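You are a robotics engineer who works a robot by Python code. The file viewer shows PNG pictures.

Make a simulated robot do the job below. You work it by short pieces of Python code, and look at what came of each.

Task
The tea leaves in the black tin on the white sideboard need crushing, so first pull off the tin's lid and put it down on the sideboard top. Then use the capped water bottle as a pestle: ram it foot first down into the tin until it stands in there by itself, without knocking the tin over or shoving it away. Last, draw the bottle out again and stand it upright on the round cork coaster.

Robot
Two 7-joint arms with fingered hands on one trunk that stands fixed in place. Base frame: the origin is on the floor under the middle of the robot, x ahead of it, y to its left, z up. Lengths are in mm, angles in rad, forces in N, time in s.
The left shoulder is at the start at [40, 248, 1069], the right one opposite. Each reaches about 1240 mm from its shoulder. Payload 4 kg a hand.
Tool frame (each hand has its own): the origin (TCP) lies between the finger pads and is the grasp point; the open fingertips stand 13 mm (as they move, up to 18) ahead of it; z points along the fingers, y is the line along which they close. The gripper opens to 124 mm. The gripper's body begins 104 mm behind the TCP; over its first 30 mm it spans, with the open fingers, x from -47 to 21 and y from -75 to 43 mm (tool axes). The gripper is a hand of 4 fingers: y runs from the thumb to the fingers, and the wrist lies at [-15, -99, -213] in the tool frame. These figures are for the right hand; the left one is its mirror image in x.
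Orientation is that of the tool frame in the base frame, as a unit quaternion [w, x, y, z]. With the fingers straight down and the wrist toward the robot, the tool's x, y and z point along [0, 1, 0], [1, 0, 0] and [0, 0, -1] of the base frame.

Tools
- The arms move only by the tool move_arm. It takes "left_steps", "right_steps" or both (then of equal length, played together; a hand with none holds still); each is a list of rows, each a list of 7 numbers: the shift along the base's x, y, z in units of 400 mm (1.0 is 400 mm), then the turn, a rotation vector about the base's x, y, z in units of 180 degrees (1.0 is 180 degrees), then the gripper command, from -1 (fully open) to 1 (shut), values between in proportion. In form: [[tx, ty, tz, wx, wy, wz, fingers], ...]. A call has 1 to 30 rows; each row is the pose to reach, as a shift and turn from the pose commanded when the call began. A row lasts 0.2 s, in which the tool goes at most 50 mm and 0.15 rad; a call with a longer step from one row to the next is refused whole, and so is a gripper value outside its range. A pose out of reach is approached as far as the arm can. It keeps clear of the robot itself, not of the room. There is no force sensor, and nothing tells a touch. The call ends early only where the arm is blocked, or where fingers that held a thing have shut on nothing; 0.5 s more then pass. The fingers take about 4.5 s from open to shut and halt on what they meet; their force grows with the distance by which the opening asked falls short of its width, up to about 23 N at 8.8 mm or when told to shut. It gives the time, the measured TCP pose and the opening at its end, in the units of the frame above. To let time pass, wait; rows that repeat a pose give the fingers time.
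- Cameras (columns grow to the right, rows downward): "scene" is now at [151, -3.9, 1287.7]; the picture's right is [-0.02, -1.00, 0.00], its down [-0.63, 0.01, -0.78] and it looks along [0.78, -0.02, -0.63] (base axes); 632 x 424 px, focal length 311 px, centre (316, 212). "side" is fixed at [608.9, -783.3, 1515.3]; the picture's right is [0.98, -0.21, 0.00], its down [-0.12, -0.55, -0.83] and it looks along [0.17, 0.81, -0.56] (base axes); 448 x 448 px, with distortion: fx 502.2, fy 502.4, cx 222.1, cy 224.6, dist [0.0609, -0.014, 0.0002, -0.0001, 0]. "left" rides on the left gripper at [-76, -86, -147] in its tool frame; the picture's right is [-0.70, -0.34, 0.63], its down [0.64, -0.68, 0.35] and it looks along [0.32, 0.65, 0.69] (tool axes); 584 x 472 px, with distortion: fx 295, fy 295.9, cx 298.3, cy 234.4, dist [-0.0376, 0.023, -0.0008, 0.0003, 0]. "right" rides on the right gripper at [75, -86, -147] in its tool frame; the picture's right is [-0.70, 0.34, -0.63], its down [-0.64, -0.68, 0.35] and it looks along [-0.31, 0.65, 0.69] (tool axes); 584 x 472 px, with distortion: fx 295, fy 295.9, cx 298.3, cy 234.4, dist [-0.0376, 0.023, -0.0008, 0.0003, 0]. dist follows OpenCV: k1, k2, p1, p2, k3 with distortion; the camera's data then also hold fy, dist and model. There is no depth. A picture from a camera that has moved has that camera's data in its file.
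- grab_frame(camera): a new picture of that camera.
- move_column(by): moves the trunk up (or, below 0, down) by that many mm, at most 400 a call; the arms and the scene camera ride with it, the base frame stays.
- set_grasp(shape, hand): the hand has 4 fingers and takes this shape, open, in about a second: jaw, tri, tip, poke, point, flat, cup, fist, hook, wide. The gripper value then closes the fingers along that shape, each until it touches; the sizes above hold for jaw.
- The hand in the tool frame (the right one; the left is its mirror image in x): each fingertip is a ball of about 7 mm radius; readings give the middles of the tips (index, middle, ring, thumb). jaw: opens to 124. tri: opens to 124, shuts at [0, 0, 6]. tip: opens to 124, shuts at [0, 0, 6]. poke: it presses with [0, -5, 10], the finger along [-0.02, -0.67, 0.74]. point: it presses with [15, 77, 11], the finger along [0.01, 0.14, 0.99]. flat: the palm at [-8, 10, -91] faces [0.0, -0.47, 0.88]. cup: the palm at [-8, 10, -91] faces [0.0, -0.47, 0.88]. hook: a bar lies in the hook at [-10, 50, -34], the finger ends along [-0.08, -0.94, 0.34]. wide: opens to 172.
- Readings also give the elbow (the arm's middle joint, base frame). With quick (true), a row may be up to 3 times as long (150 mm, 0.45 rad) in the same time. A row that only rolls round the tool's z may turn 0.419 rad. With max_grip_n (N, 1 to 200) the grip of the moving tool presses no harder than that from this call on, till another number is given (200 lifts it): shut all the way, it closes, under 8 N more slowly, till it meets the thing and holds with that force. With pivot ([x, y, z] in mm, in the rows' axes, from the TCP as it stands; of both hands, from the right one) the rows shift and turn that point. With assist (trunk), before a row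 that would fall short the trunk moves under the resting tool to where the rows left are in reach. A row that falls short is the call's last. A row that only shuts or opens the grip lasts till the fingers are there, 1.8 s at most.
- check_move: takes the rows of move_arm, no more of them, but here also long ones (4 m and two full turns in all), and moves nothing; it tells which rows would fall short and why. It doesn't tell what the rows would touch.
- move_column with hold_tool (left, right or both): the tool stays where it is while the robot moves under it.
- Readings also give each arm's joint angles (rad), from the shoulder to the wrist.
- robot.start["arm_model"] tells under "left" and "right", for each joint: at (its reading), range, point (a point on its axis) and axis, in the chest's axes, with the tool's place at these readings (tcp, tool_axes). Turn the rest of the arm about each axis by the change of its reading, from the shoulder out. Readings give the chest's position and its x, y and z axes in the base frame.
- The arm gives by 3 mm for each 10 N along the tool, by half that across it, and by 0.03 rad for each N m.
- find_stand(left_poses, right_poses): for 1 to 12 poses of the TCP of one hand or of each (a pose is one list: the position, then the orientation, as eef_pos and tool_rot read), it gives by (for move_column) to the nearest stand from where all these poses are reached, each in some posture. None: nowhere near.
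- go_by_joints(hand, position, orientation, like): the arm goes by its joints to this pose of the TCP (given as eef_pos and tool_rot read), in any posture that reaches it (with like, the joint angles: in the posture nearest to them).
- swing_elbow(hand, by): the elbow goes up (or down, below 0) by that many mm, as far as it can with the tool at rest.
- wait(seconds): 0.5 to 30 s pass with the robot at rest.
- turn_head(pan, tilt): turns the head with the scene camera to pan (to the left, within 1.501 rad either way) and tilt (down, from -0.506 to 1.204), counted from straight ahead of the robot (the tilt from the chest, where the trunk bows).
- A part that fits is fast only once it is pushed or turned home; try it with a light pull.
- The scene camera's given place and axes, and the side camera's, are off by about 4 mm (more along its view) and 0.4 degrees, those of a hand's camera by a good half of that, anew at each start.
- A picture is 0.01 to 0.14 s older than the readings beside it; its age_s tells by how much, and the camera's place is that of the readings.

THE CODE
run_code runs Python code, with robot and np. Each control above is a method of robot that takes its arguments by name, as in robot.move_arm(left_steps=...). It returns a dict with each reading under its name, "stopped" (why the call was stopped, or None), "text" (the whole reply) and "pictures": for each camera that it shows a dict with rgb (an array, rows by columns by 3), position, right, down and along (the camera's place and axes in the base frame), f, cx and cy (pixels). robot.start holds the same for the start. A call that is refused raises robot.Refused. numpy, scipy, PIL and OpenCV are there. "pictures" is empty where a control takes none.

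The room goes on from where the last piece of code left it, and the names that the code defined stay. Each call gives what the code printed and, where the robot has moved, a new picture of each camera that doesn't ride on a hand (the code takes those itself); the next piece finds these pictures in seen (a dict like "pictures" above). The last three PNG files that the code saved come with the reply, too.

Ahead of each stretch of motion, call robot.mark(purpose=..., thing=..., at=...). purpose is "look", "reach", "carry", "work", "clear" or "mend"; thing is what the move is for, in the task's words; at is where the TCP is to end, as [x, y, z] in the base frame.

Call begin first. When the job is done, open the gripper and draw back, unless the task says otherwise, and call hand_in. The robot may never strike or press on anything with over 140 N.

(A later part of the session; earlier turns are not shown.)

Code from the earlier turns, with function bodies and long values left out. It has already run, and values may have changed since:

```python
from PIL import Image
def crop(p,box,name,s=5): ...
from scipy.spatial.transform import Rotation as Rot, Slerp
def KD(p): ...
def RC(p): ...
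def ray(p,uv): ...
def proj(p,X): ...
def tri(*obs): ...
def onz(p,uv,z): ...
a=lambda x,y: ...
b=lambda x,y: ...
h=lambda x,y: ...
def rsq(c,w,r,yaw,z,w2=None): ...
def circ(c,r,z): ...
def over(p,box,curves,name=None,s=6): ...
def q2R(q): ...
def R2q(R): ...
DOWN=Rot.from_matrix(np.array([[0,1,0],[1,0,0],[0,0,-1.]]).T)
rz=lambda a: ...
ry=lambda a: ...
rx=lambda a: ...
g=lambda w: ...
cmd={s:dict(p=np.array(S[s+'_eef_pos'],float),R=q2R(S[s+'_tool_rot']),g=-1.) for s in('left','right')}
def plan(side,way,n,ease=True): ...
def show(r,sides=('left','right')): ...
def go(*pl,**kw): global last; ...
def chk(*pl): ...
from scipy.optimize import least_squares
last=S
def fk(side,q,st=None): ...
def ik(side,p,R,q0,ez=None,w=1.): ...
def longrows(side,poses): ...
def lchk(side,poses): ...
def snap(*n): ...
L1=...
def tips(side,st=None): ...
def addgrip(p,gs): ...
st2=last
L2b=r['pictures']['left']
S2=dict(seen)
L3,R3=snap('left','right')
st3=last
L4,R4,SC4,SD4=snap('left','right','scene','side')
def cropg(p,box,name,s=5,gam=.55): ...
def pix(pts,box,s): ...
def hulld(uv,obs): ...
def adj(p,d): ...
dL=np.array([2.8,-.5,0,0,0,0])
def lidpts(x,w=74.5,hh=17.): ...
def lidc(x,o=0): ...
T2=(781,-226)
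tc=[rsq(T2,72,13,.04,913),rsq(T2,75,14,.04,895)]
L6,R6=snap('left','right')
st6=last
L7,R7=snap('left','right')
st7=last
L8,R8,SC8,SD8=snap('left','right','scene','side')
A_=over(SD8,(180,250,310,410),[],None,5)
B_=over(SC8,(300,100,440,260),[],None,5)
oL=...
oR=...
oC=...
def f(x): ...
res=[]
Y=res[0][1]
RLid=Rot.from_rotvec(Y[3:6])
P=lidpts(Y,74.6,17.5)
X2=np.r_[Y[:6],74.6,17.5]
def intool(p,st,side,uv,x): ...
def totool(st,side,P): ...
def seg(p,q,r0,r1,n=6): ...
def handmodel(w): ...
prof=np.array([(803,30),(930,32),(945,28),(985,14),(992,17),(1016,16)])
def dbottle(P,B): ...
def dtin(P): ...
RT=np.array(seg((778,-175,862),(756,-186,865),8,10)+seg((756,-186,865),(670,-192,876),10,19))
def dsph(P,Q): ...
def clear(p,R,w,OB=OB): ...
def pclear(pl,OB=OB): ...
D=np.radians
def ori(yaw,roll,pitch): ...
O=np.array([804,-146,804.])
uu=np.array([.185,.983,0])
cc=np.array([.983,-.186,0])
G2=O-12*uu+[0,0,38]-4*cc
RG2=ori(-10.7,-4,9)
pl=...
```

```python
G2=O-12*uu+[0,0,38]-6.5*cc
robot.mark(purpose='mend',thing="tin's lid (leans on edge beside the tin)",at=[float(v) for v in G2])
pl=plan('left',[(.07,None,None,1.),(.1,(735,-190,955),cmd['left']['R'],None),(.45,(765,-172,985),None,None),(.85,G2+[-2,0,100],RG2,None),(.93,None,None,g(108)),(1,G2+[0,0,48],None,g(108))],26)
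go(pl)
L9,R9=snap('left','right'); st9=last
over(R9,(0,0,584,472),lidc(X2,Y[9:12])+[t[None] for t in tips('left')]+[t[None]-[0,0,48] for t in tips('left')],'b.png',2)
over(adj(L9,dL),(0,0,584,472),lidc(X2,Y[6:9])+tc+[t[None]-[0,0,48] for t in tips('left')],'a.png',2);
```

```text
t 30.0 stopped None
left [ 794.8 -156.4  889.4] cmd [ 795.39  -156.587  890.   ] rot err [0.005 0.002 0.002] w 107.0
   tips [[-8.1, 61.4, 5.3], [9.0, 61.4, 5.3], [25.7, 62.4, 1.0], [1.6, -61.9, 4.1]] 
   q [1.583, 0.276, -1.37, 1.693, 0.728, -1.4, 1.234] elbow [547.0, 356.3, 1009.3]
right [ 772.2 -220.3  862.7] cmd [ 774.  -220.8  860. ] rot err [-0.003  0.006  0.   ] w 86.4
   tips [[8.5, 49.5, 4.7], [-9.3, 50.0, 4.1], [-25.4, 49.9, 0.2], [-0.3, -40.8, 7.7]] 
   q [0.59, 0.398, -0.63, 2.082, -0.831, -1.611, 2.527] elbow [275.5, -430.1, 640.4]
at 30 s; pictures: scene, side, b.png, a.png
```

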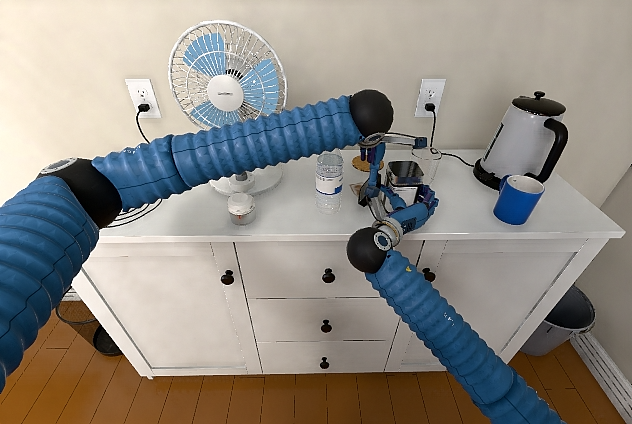

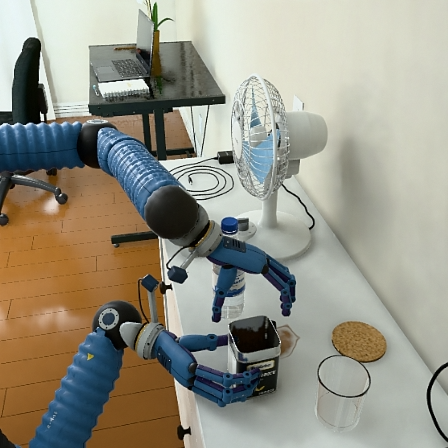

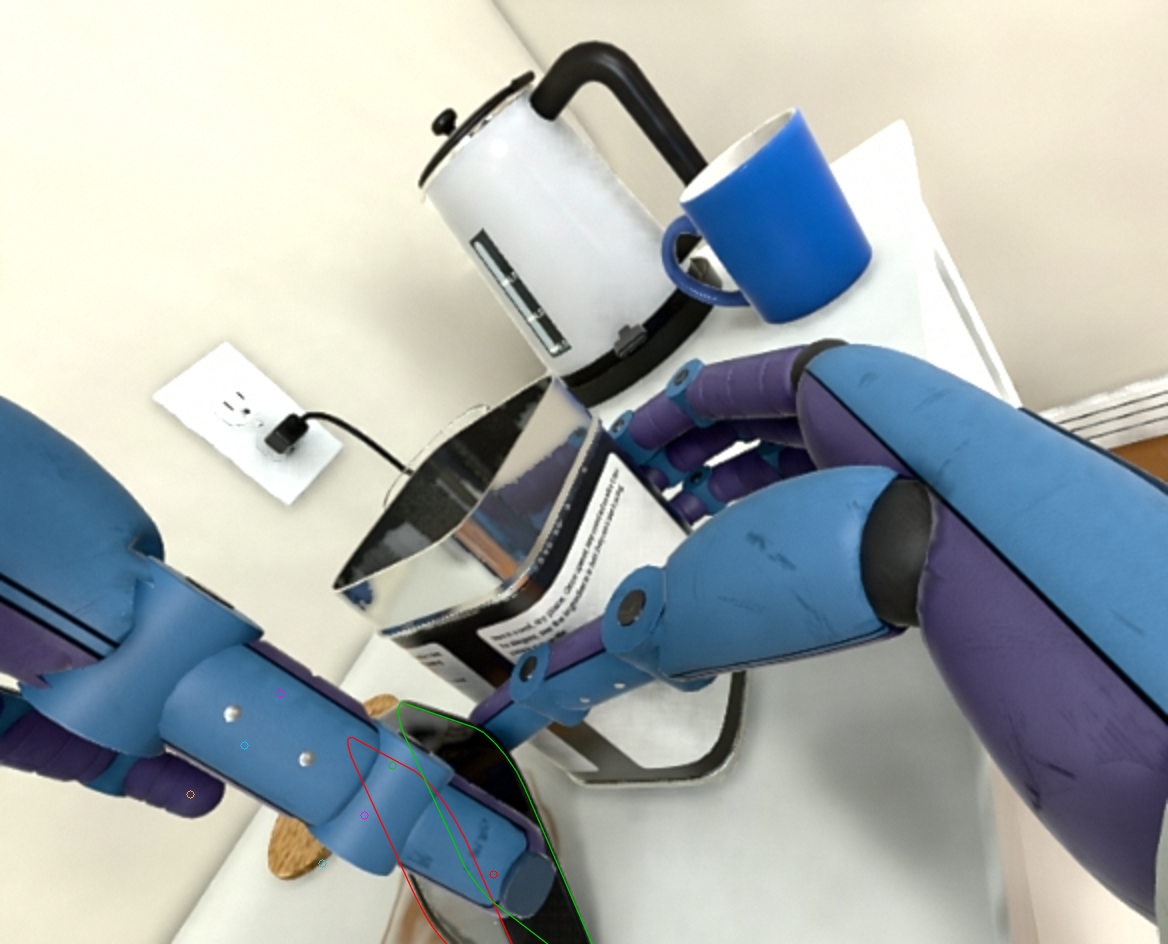

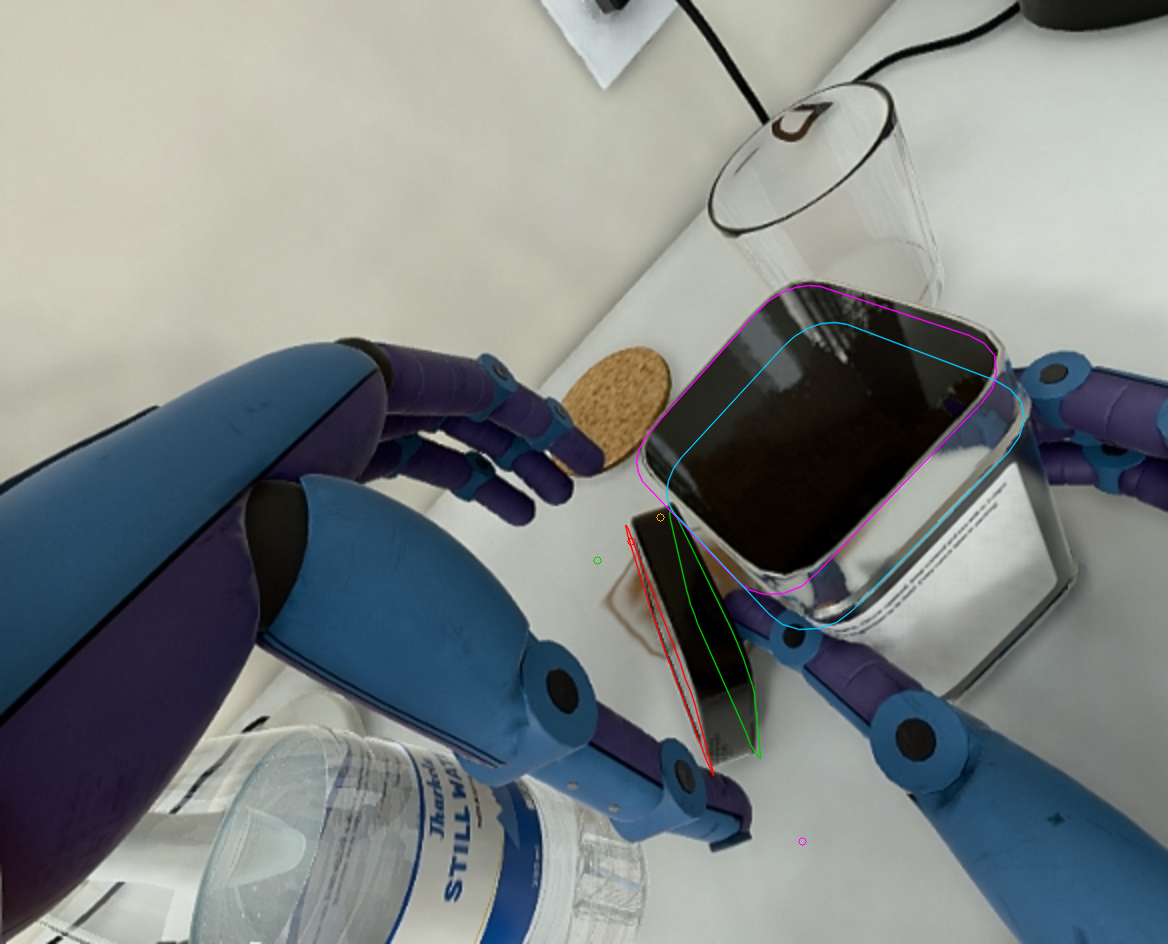

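```python
G2=G2-2.5*uu+1.5*cc
pl=plan('left',[(.7,None,None,g(108)),(1,G2,None,g(100))],6)
go(addgrip(pl,[g(70),g(70)]),max_grip_n=4)
L10,R10=snap('left','right'); st10=last
over(R10,(0,0,584,472),lidc(X2,Y[9:12]),'b.png',2)
cropg(L10,(230,200,470,460),'a.png',4)
```

```text
t 32.9 stopped None
left [ 797.7 -159.1  841.6] cmd [ 796.403 -159.323  842.   ] rot err [0.005 0.002 0.002] w 88.1
   tips [[-8.5, 50.0, 6.0], [9.2, 50.7, 4.9], [24.8, 40.3, 0.2], [-0.1, -56.3, 3.0]] 
   q [1.539, 0.276, -1.405, 1.684, 0.675, -1.361, 1.257] elbow [544.9, 355.3, 987.1]
right [ 772.2 -220.4  862.7] cmd [ 774.  -220.8  860. ] rot err [-0.003  0.006  0.   ] w 86.3
   tips [[8.5, 49.5, 4.7], [-9.3, 50.0, 4.1], [-25.4, 49.9, 0.2], [-0.8, -42.2, 7.7]] 
   q [0.592, 0.398, -0.628, 2.084, -0.831, -1.613, 2.524] elbow [277.3, -429.8, 638.9]
at 33 s; pictures: scene, side, b.png, a.png
```

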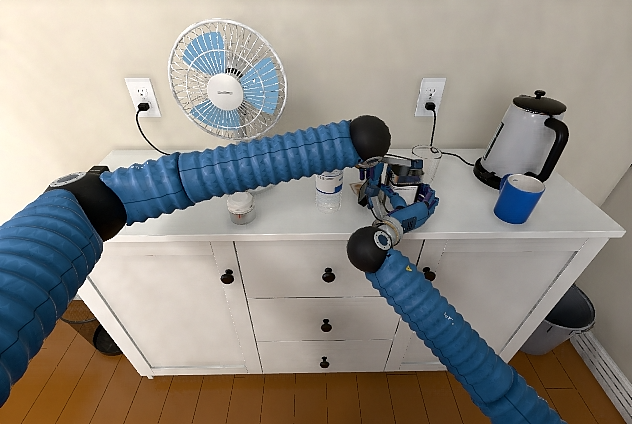

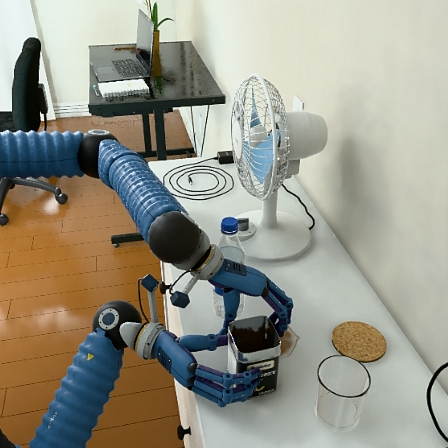

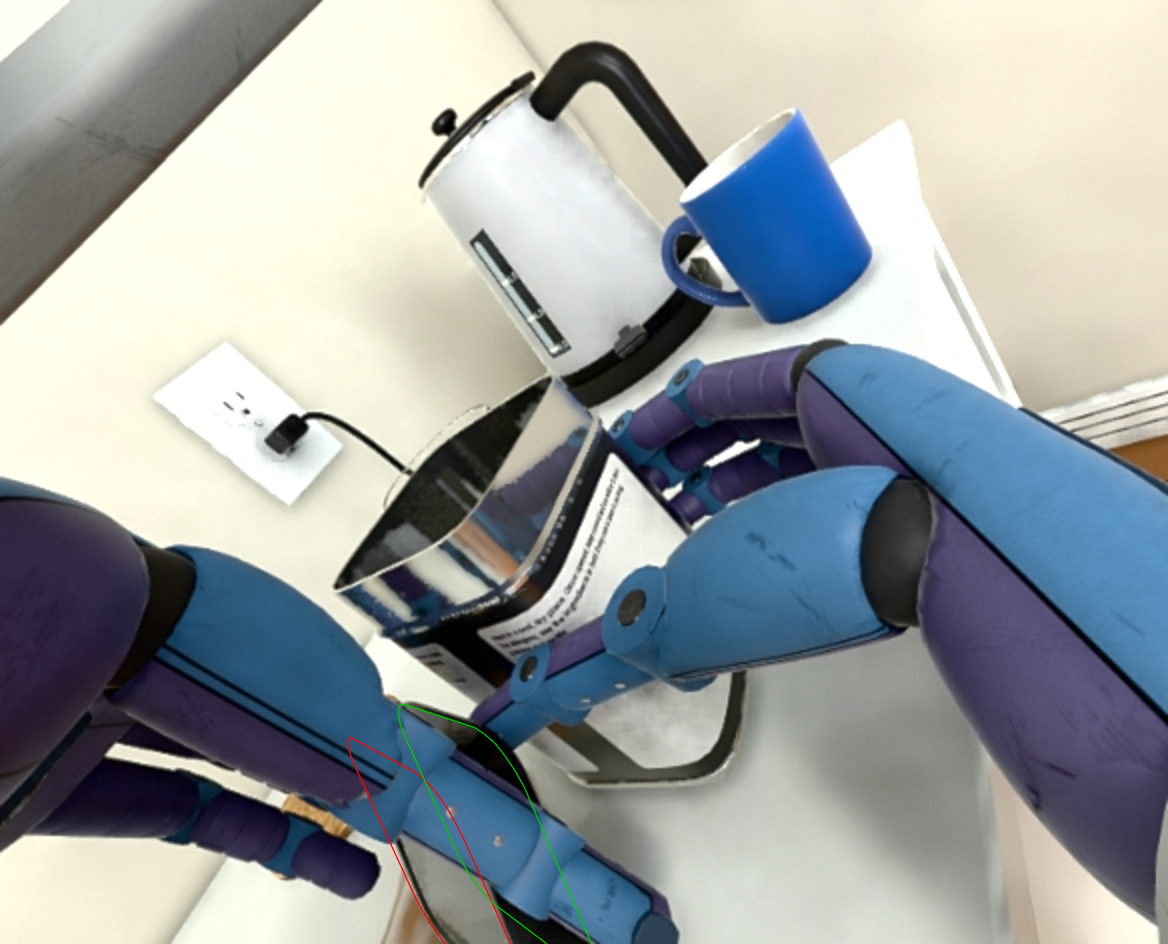

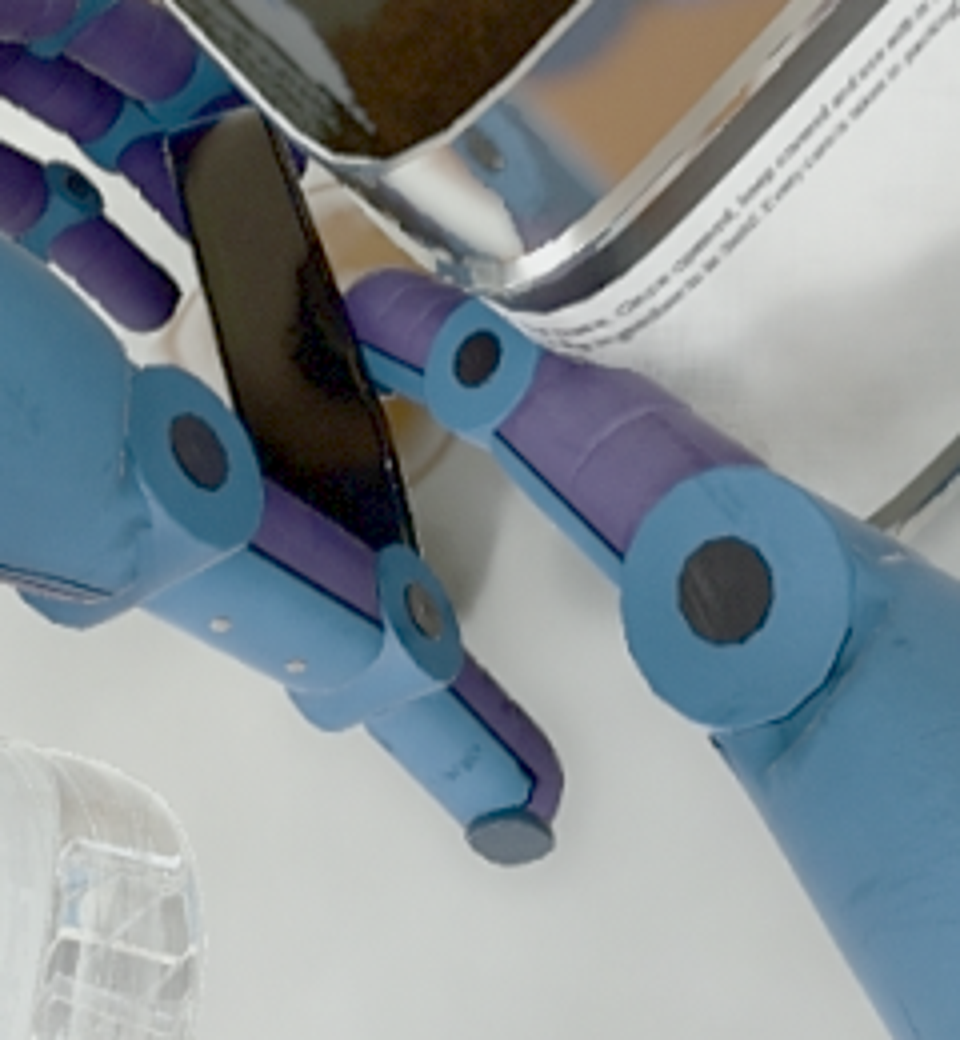

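```python
O2=O-2*uu+1*cc
Ot=RG2.inv().apply(O2-G2)
R3_=ori(-3,14,9); G3=np.array([802,-105,804.5])-R3_.apply(Ot); print(Ot,G3)
pl=plan('left',[(.4,G2*.65+G3*.35+[0,0,5],None,None),(1,G3,R3_,None)],7)
print(pclear(pl))
robot.mark(purpose='carry',thing="tin's lid (lay it flat on the sideboard top)",at=[795,-138,823])
go(pl)
L11,R11=snap('left','right'); st11=last
crop(R11,(0,0,584,472),'b.png',2)
cropg(L11,(230,200,470,460),'a.png',4)
```

```text
[15.122  0.126 37.517] [ 794.778 -128.286  836.777]
{'bottle': (25, 'palm', 0), 'tin': (18, 'fing', 0), 'rthumb': (8, 'thumb', 0), 'rcam': (23, 'wrist', 6), 'table': (16, 'thumb', 6)}
t 34.6 stopped None
left [ 793.3 -127.1  835.5] cmd [ 794.778 -128.286  836.777] rot err [0.002 0.003 0.004] w 88.1
   tips [[-8.5, 50.0, 6.0], [9.2, 50.7, 4.9], [24.8, 40.3, 0.2], [-0.1, -56.3, 3.0]] 
   q [1.62, 0.202, -1.518, 1.641, 0.646, -1.63, 1.237] elbow [554.2, 316.2, 1022.5]
right [ 772.2 -220.6  862.5] cmd [ 774.  -220.8  860. ] rot err [-0.003  0.005  0.   ] w 86.3
   tips [[8.5, 49.5, 4.7], [-9.3, 50.0, 4.1], [-25.2, 50.9, 0.3], [-0.3, -43.7, 6.8]] 
   q [0.59, 0.398, -0.63, 2.082, -0.831, -1.611, 2.525] elbow [273.6, -426.9, 638.9]
at 35 s; pictures: scene, side, b.png, a.png
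```

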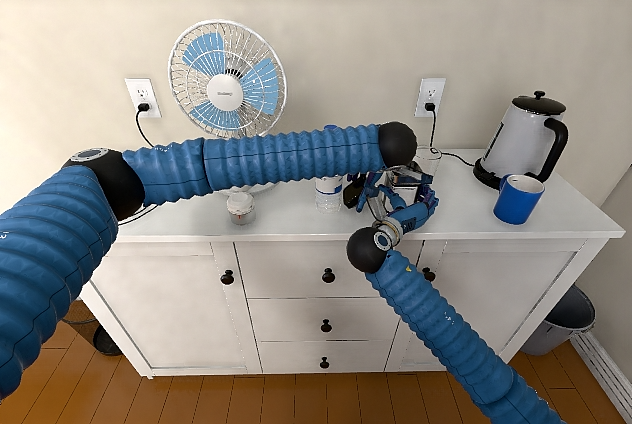

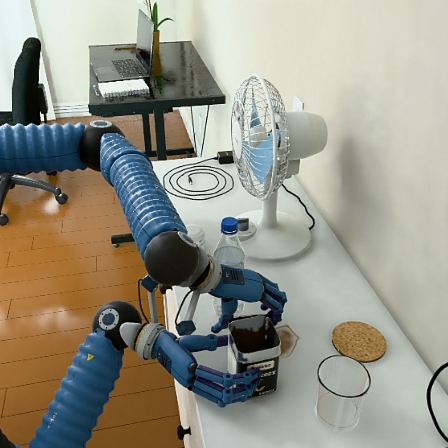

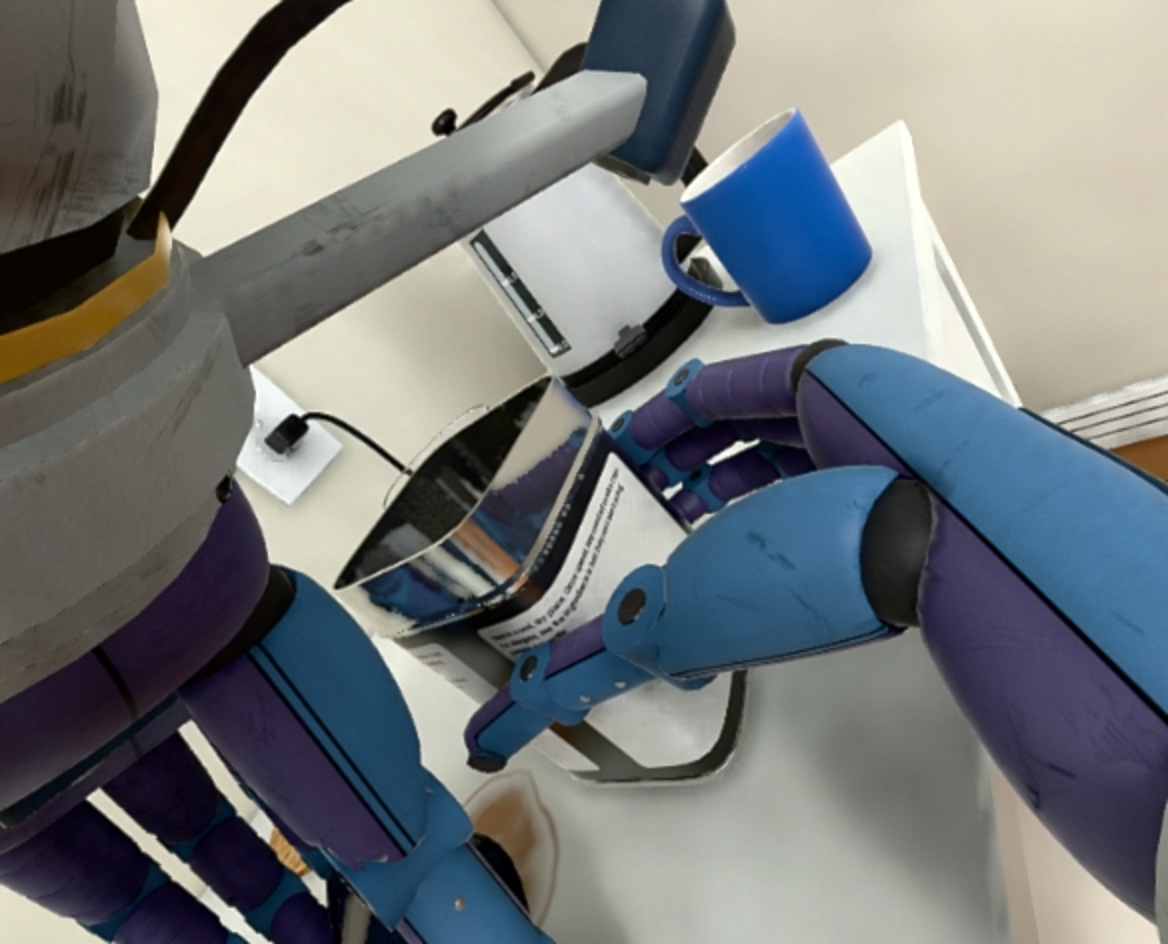

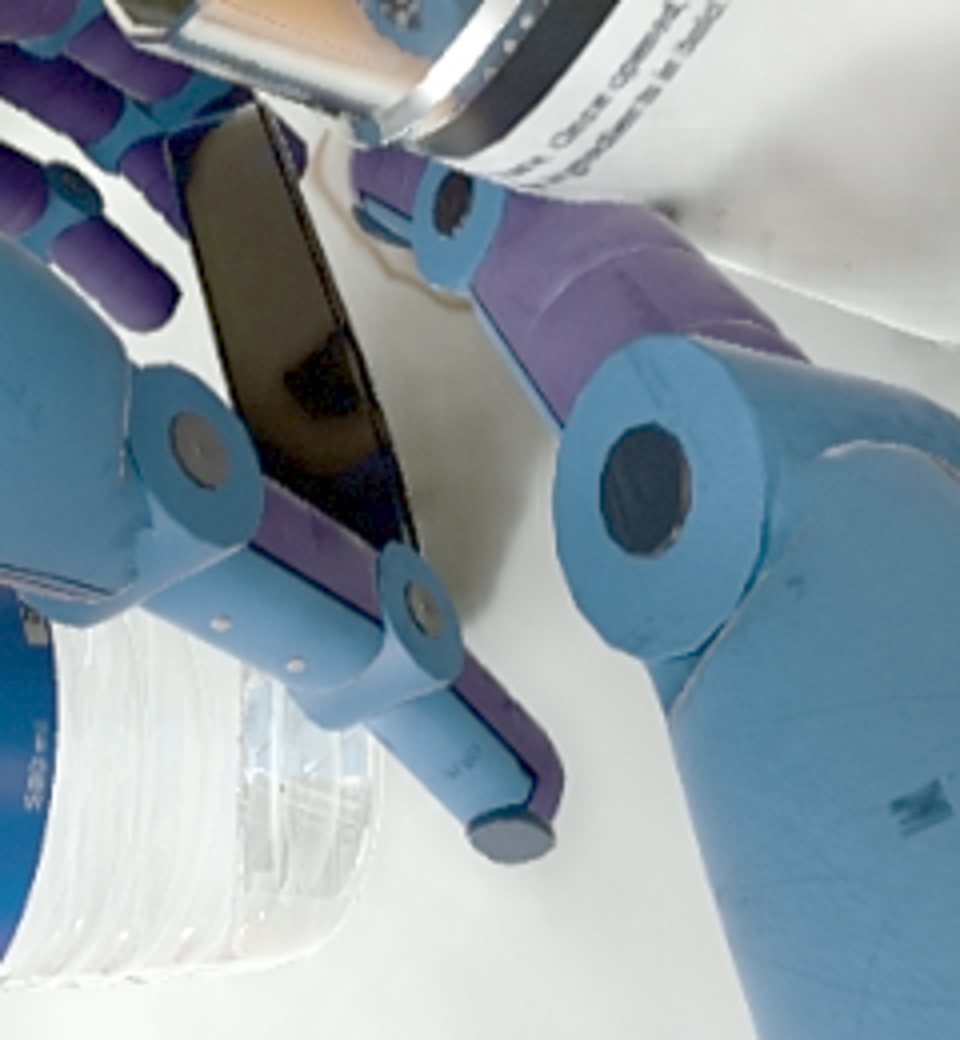

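```python
pl=plan('left',[(1,(797,-133,822.5),ori(-2,8,6),None)],6)
addgrip(pl,[g(108)])
print(pclear(pl))
go(pl)
L12,R12=snap('left','right'); st12=last
crop(R12,(0,0,584,472),'b.png',2)
cropg(L12,(0,0,584,472),'a.png',2,.7)
```

```text
{'bottle': (21, 'palm', 4), 'tin': (19, 'thumb', 0), 'rthumb': (12, 'thumb', 5), 'rcam': (21, 'wrist', 3), 'table': (1, 'thumb', 6)}
t 37.3 stopped None
left [ 797.1 -132.3  822.9] cmd [ 797.  -133.   822.5] rot err [0.005 0.    0.003] w 108.7
   tips [[-8.1, 60.6, 5.0], [8.8, 61.3, 4.6], [26.2, 61.8, 0.6], [-0.1, -61.3, 4.4]] 
   q [1.574, 0.218, -1.473, 1.627, 0.67, -1.585, 1.274] elbow [551.7, 325.3, 999.2]
right [ 772.1 -220.4  862.6] cmd [ 774.  -220.8  860. ] rot err [-0.003  0.005  0.   ] w 86.2
   tips [[8.5, 49.5, 4.7], [-9.3, 50.0, 4.1], [-24.3, 50.4, -0.1], [0.7, -43.6, 7.0]] 
   q [0.59, 0.398, -0.63, 2.082, -0.831, -1.611, 2.525] elbow [273.6, -426.9, 638.9]
at 37 s; pictures: scene, side, b.png, a.png
```

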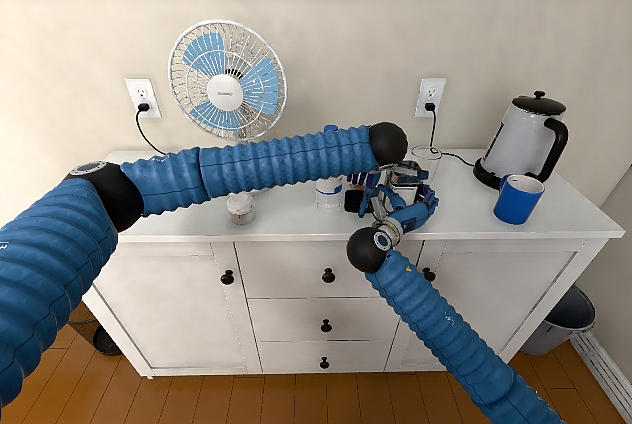

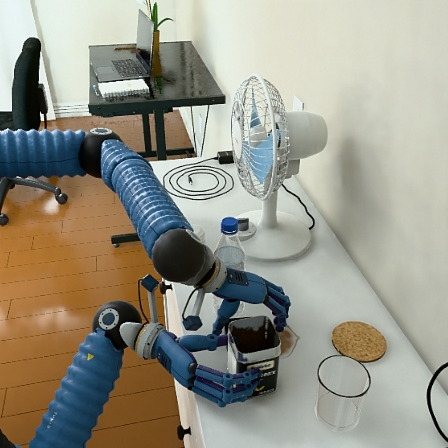

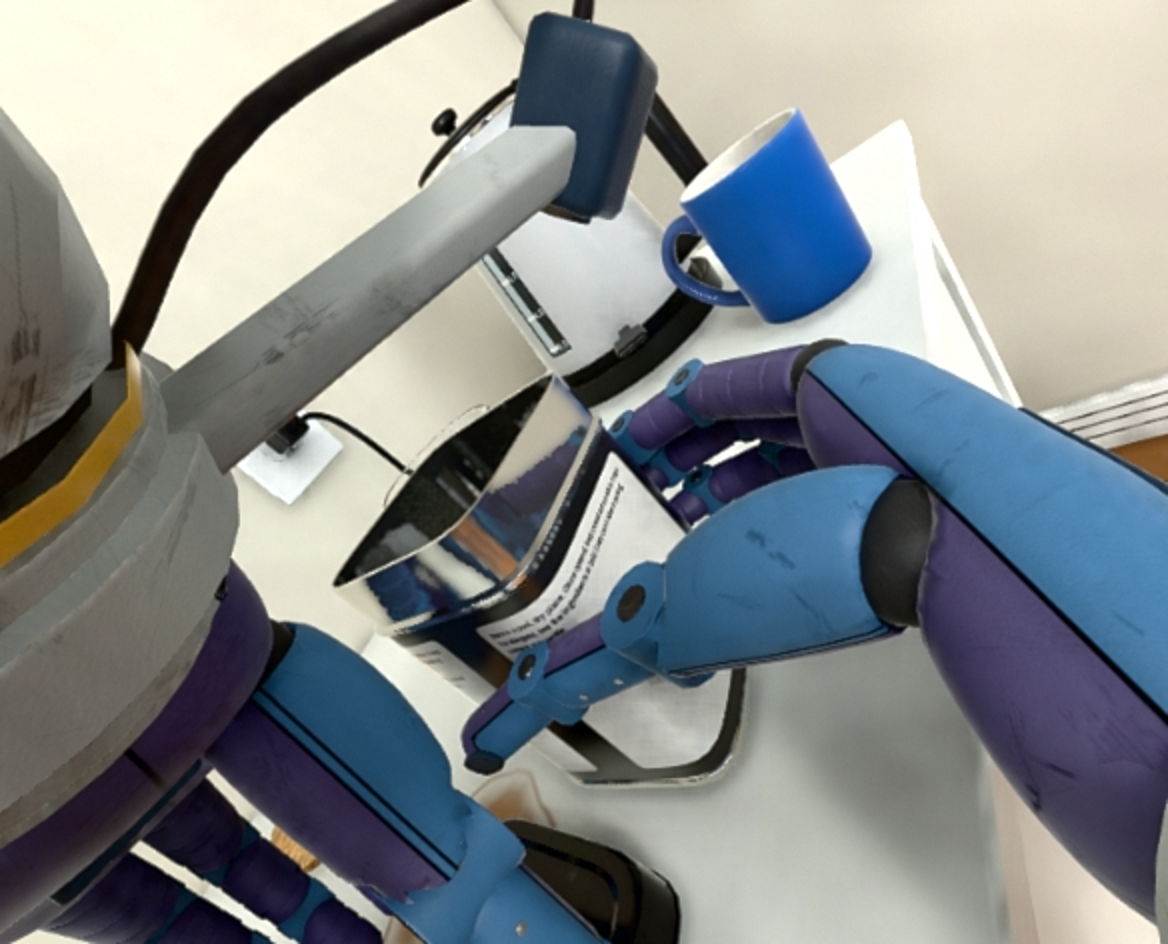

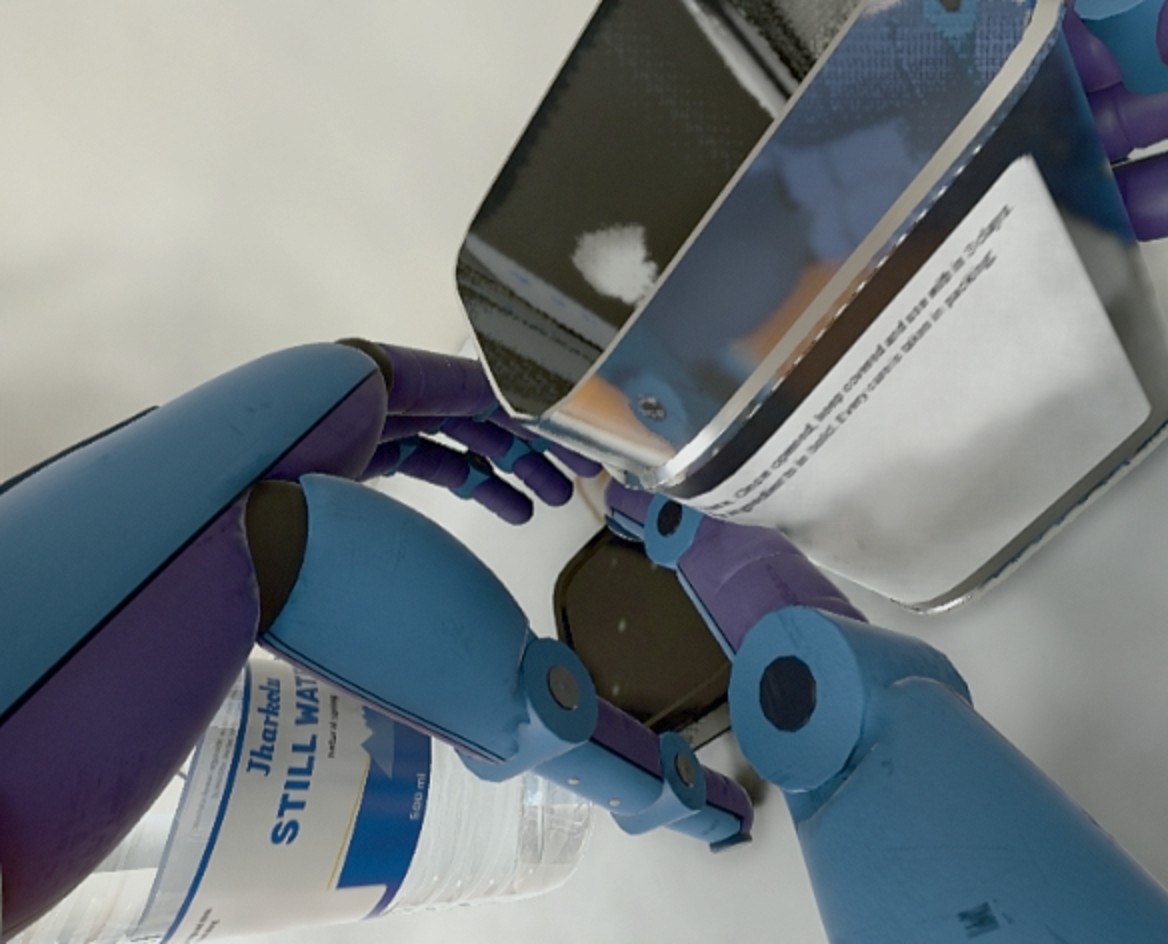

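```python
for n,p,st,dip,mcp,nail in [('107',L9,st9,(685,776),(563,690),(731,840)),('88',L10,st10,(672,704),(560,626),(715,818)),('65',L7,st7,(653,654),(549,593),(692,760)),('47',L3,st3,(652,645),(547,589),(690,741)),('shut',L4,st3,(624,591),(532,548),(661,677)),('shut2',L8,st7,(618,580),(529,543),(657,661))]:
    q=adj(p,dL);print(n,'DIP',intool(q,st,'left',h(*dip),-10.5),'MCP',intool(q,st,'left',h(*mcp),-16),'nail',intool(q,st,'left',h(*nail),.5),st['left_fingertips'][3])
cropg(L3,(290,230,440,350),'a.png',7,.4)
B=(779.5,-51.5)
cur=[circ(B,15.3,1016),circ(B,15.3,1000),circ(B,16.5,994),circ(B,13,988),circ(B,18,975),circ(B,28,945),circ(B,32,930),circ(B,32,870)]
A_=over(adj(L3,dL),(40,360,320,472),cur,None,4);B_=over(adj(L1,dL),(80,360,360,472),cur,None,4);Image.fromarray(np.vstack([A_,B_])).save('b.png')
SD12=seen['side'];cropg(SD12,(215,305,295,385),'c.png',10,.4)
```

```text
107 DIP [-10.5   -55.849 -24.925] MCP [-16.    -42.734 -62.78 ] nail [  0.5   -66.295   2.78 ] [1.6, -61.9, 4.1]
88 DIP [-10.5   -40.879 -17.911] MCP [-16.    -30.243 -58.184] nail [  0.5   -63.125  -0.965] [-0.1, -56.3, 3.0]
65 DIP [-10.5  -24.8  -15.43] MCP [-16.    -19.74  -57.273] nail [  0.5   -46.846   1.026] [0.2, -44.8, 4.4]
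47 DIP [-10.5   -23.5   -15.886] MCP [-16.    -20.736 -59.065] nail [  0.5   -42.799   2.404] [-1.0, -20.0, 9.7]
shut DIP [-10.5    -6.885 -17.947] MCP [-16.     -9.841 -59.483] nail [  0.5   -24.025   2.074] [-1.0, -20.0, 9.7]
shut2 DIP [-10.5    -1.306 -16.378] MCP [-16.    -6.28 -58.22] nail [  0.5   -17.194   5.948] [0.2, -44.8, 4.4]
at 37 s; pictures: a.png, b.png, c.png
```

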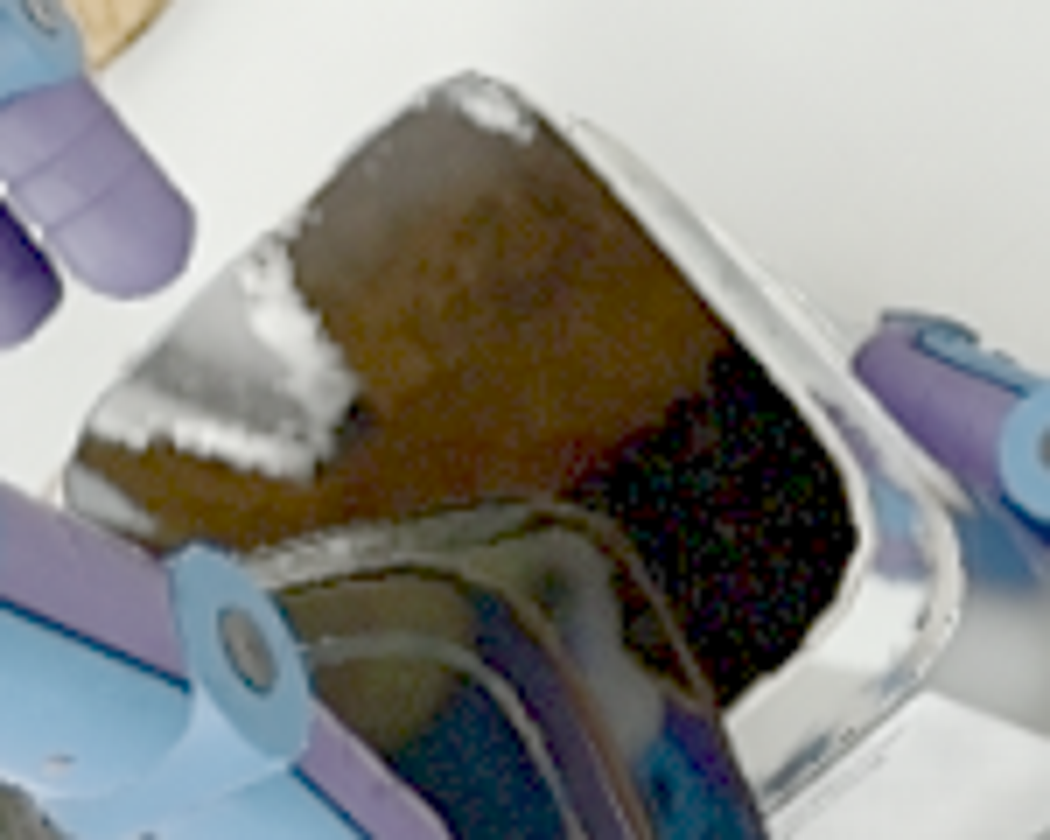

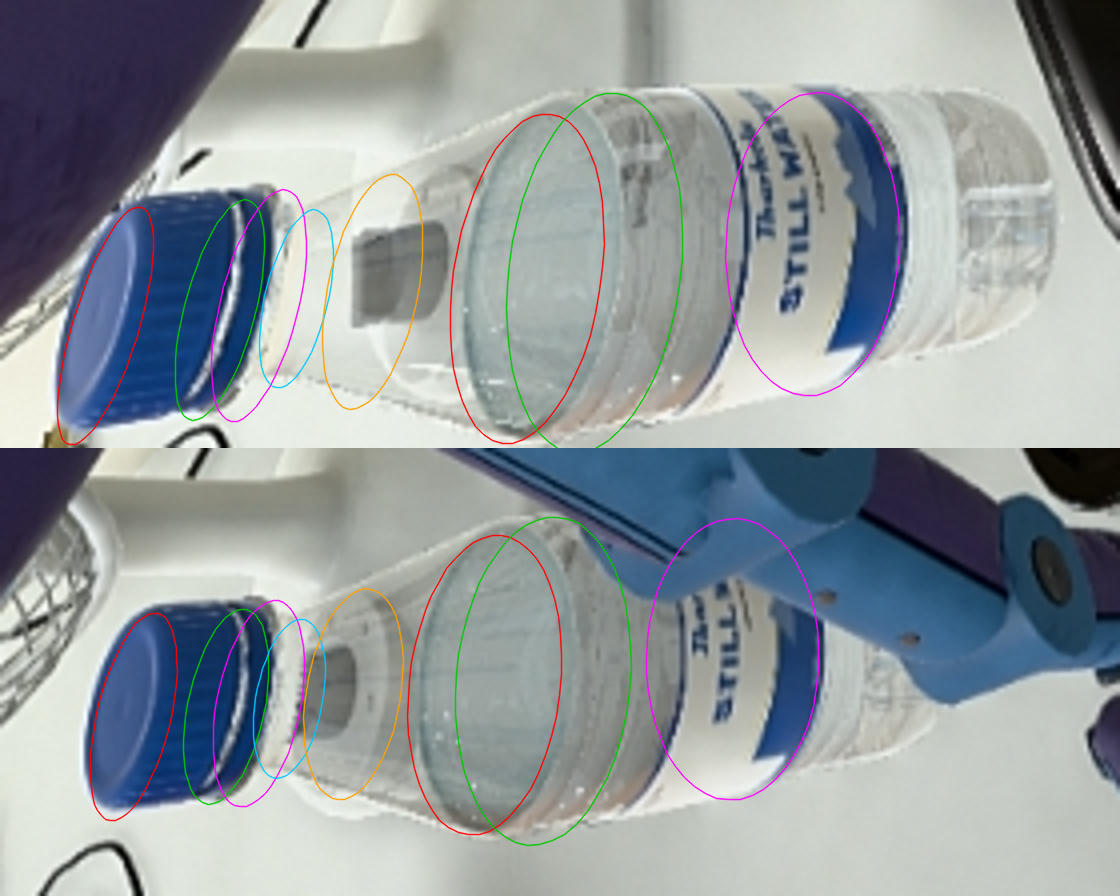

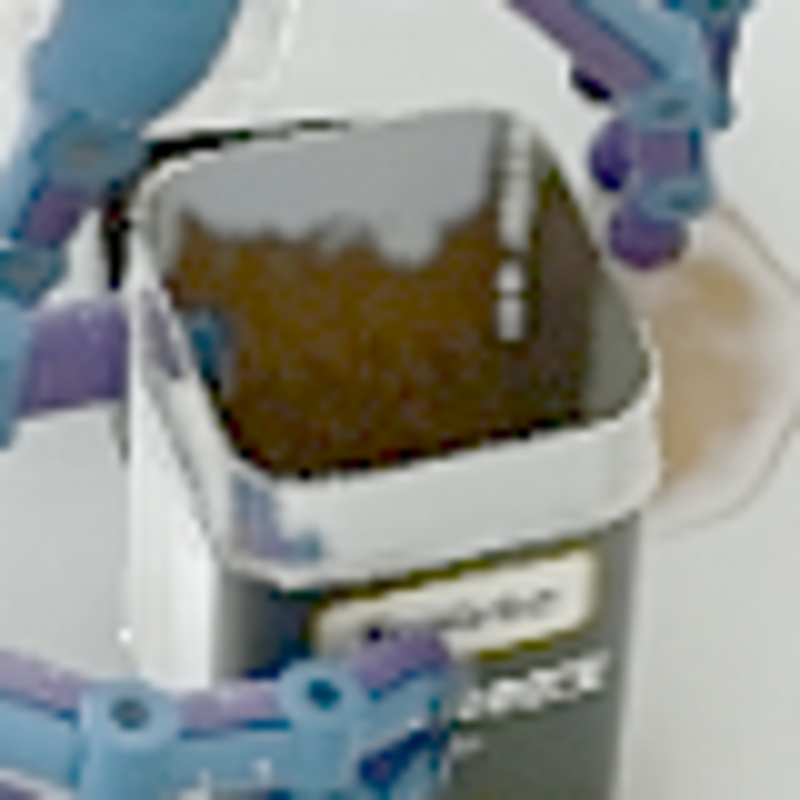

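```python
for uv in [(720,350),(640,430),(580,490)]:
    o,d=ray(adj(L3,dL),pix([uv],(290,230),7)[0]);print('dark edge on far wall',o+d*(818-o[0])/d[0])
B=np.array([781,-52.]); RB=ori(-12,0,25); cb=rz(D(-12)).apply([1,0,0]); ub=rz(D(-12)).apply([0,1,0])
GB=np.r_[B,998]-3.7*cb
pl=plan('left',[(.12,None,cmd['left']['R'],g(108)),(.3,(797,-136,910),ori(-4,4,10),None),(.62,(785,-120,1000),None,None),(.75,None,RB,None),(.85,(779,-70,1004),None,None),(1,GB,None,g(62))],16)
chk(pl);print(pclear(pl))
print(lchk('left',[((797,-136,910),ori(-4,4,10)),(GB,RB),(GB+[0,0,135],RB),((778,-226,1133),RB),((778,-226,995),RB),((778,-226,1133),RB),((900,-200,1120),RB),((995,-182,1004),RB)]))
```

```text
dark edge on far wall [ 818.    -243.948  821.174]
dark edge on far wall [ 818.    -226.944  817.099]
dark edge on far wall [ 818.    -213.571  813.865]
left dp 32.463822583604546 dr 0.06377157345623824
every row is in reach
left fingertips at the last pose, as now bent (base frame): [[831.0, -71.0, 1019.0], [835.0, -54.0, 1019.0], [837.0, -37.0, 1024.0], [724.0, -40.0, 968.0]]
{'bottle': (7, 'thumb', 13), 'tin': (22, 'thumb', 0), 'rthumb': (18, 'thumb', 0), 'rcam': (29, 'wrist', 0), 'table': (11, 'thumb', 0)}
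every row is in reach
at 37 s; pictures: scene, side
```

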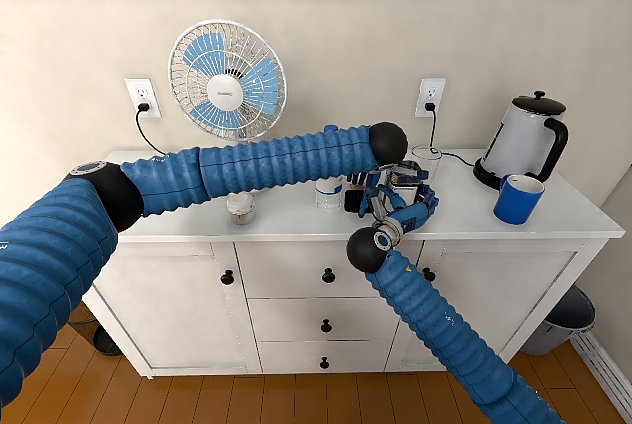

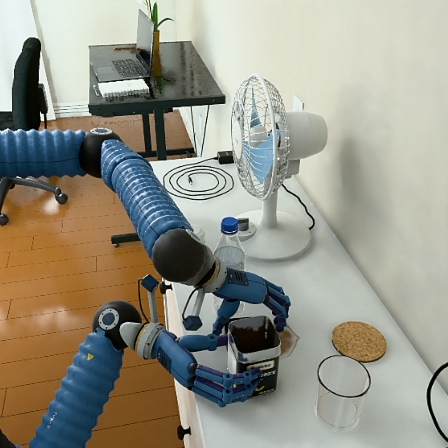

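```python
robot.mark(purpose='reach',thing='capped water bottle',at=[float(v) for v in GB])
pl=plan('left',[(.12,None,cmd['left']['R'],g(108)),(.3,(797,-136,910),ori(-4,4,10),None),(.62,(778,-120,1000),None,None),(.75,None,RB,None),(.85,(774,-70,1004),None,None),(1,GB,None,g(64))],16)
print(pclear(pl))
go(pl,max_grip_n=200)
L13,SD13,SC13=snap('left','side','scene'); st13=last
cur=[circ(B,15.3,1016),circ(B,16.5,995),circ(B,32,870)]+[t[None] for t in tips('left')]
over(adj(L13,dL),(230,180,584,472),cur+tc,'a.png',3);over(SD13,(185,180,285,330),cur,'b.png',7);over(SC13,(290,70,440,230),cur+tc,'c.png',7);
```

```text
{'bottle': (7, 'thumb', 15), 'tin': (22, 'thumb', 0), 'rthumb': (18, 'thumb', 0), 'rcam': (29, 'wrist', 0), 'table': (11, 'thumb', 0)}
t 41.6 stopped None
left [776.8 -50.8 997.6] cmd [777.381 -51.231 998.   ] rot err [0.004 0.002 0.001] w 64.5
   tips [[-7.9, 39.2, 4.5], [8.8, 39.2, 4.8], [25.0, 40.0, 0.8], [0.5, -40.3, 5.8]] 
   q [1.662, 0.494, -1.333, 1.965, 0.583, -1.407, 1.23] elbow [516.9, 464.0, 1050.0]
right [ 772.9 -220.4  862.1] cmd [ 774.  -220.8  860. ] rot err [-0.003  0.005  0.   ] w 86.5
   tips [[7.7, 49.8, 4.3], [-9.3, 50.0, 4.1], [-24.3, 50.4, -0.1], [-0.3, -41.6, 8.2]] 
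   q [0.588, 0.398, -0.628, 2.082, -0.831, -1.611, 2.527] elbow [274.9, -430.3, 641.2]
at 42 s; pictures: scene, side, a.png, b.png, c.png
```

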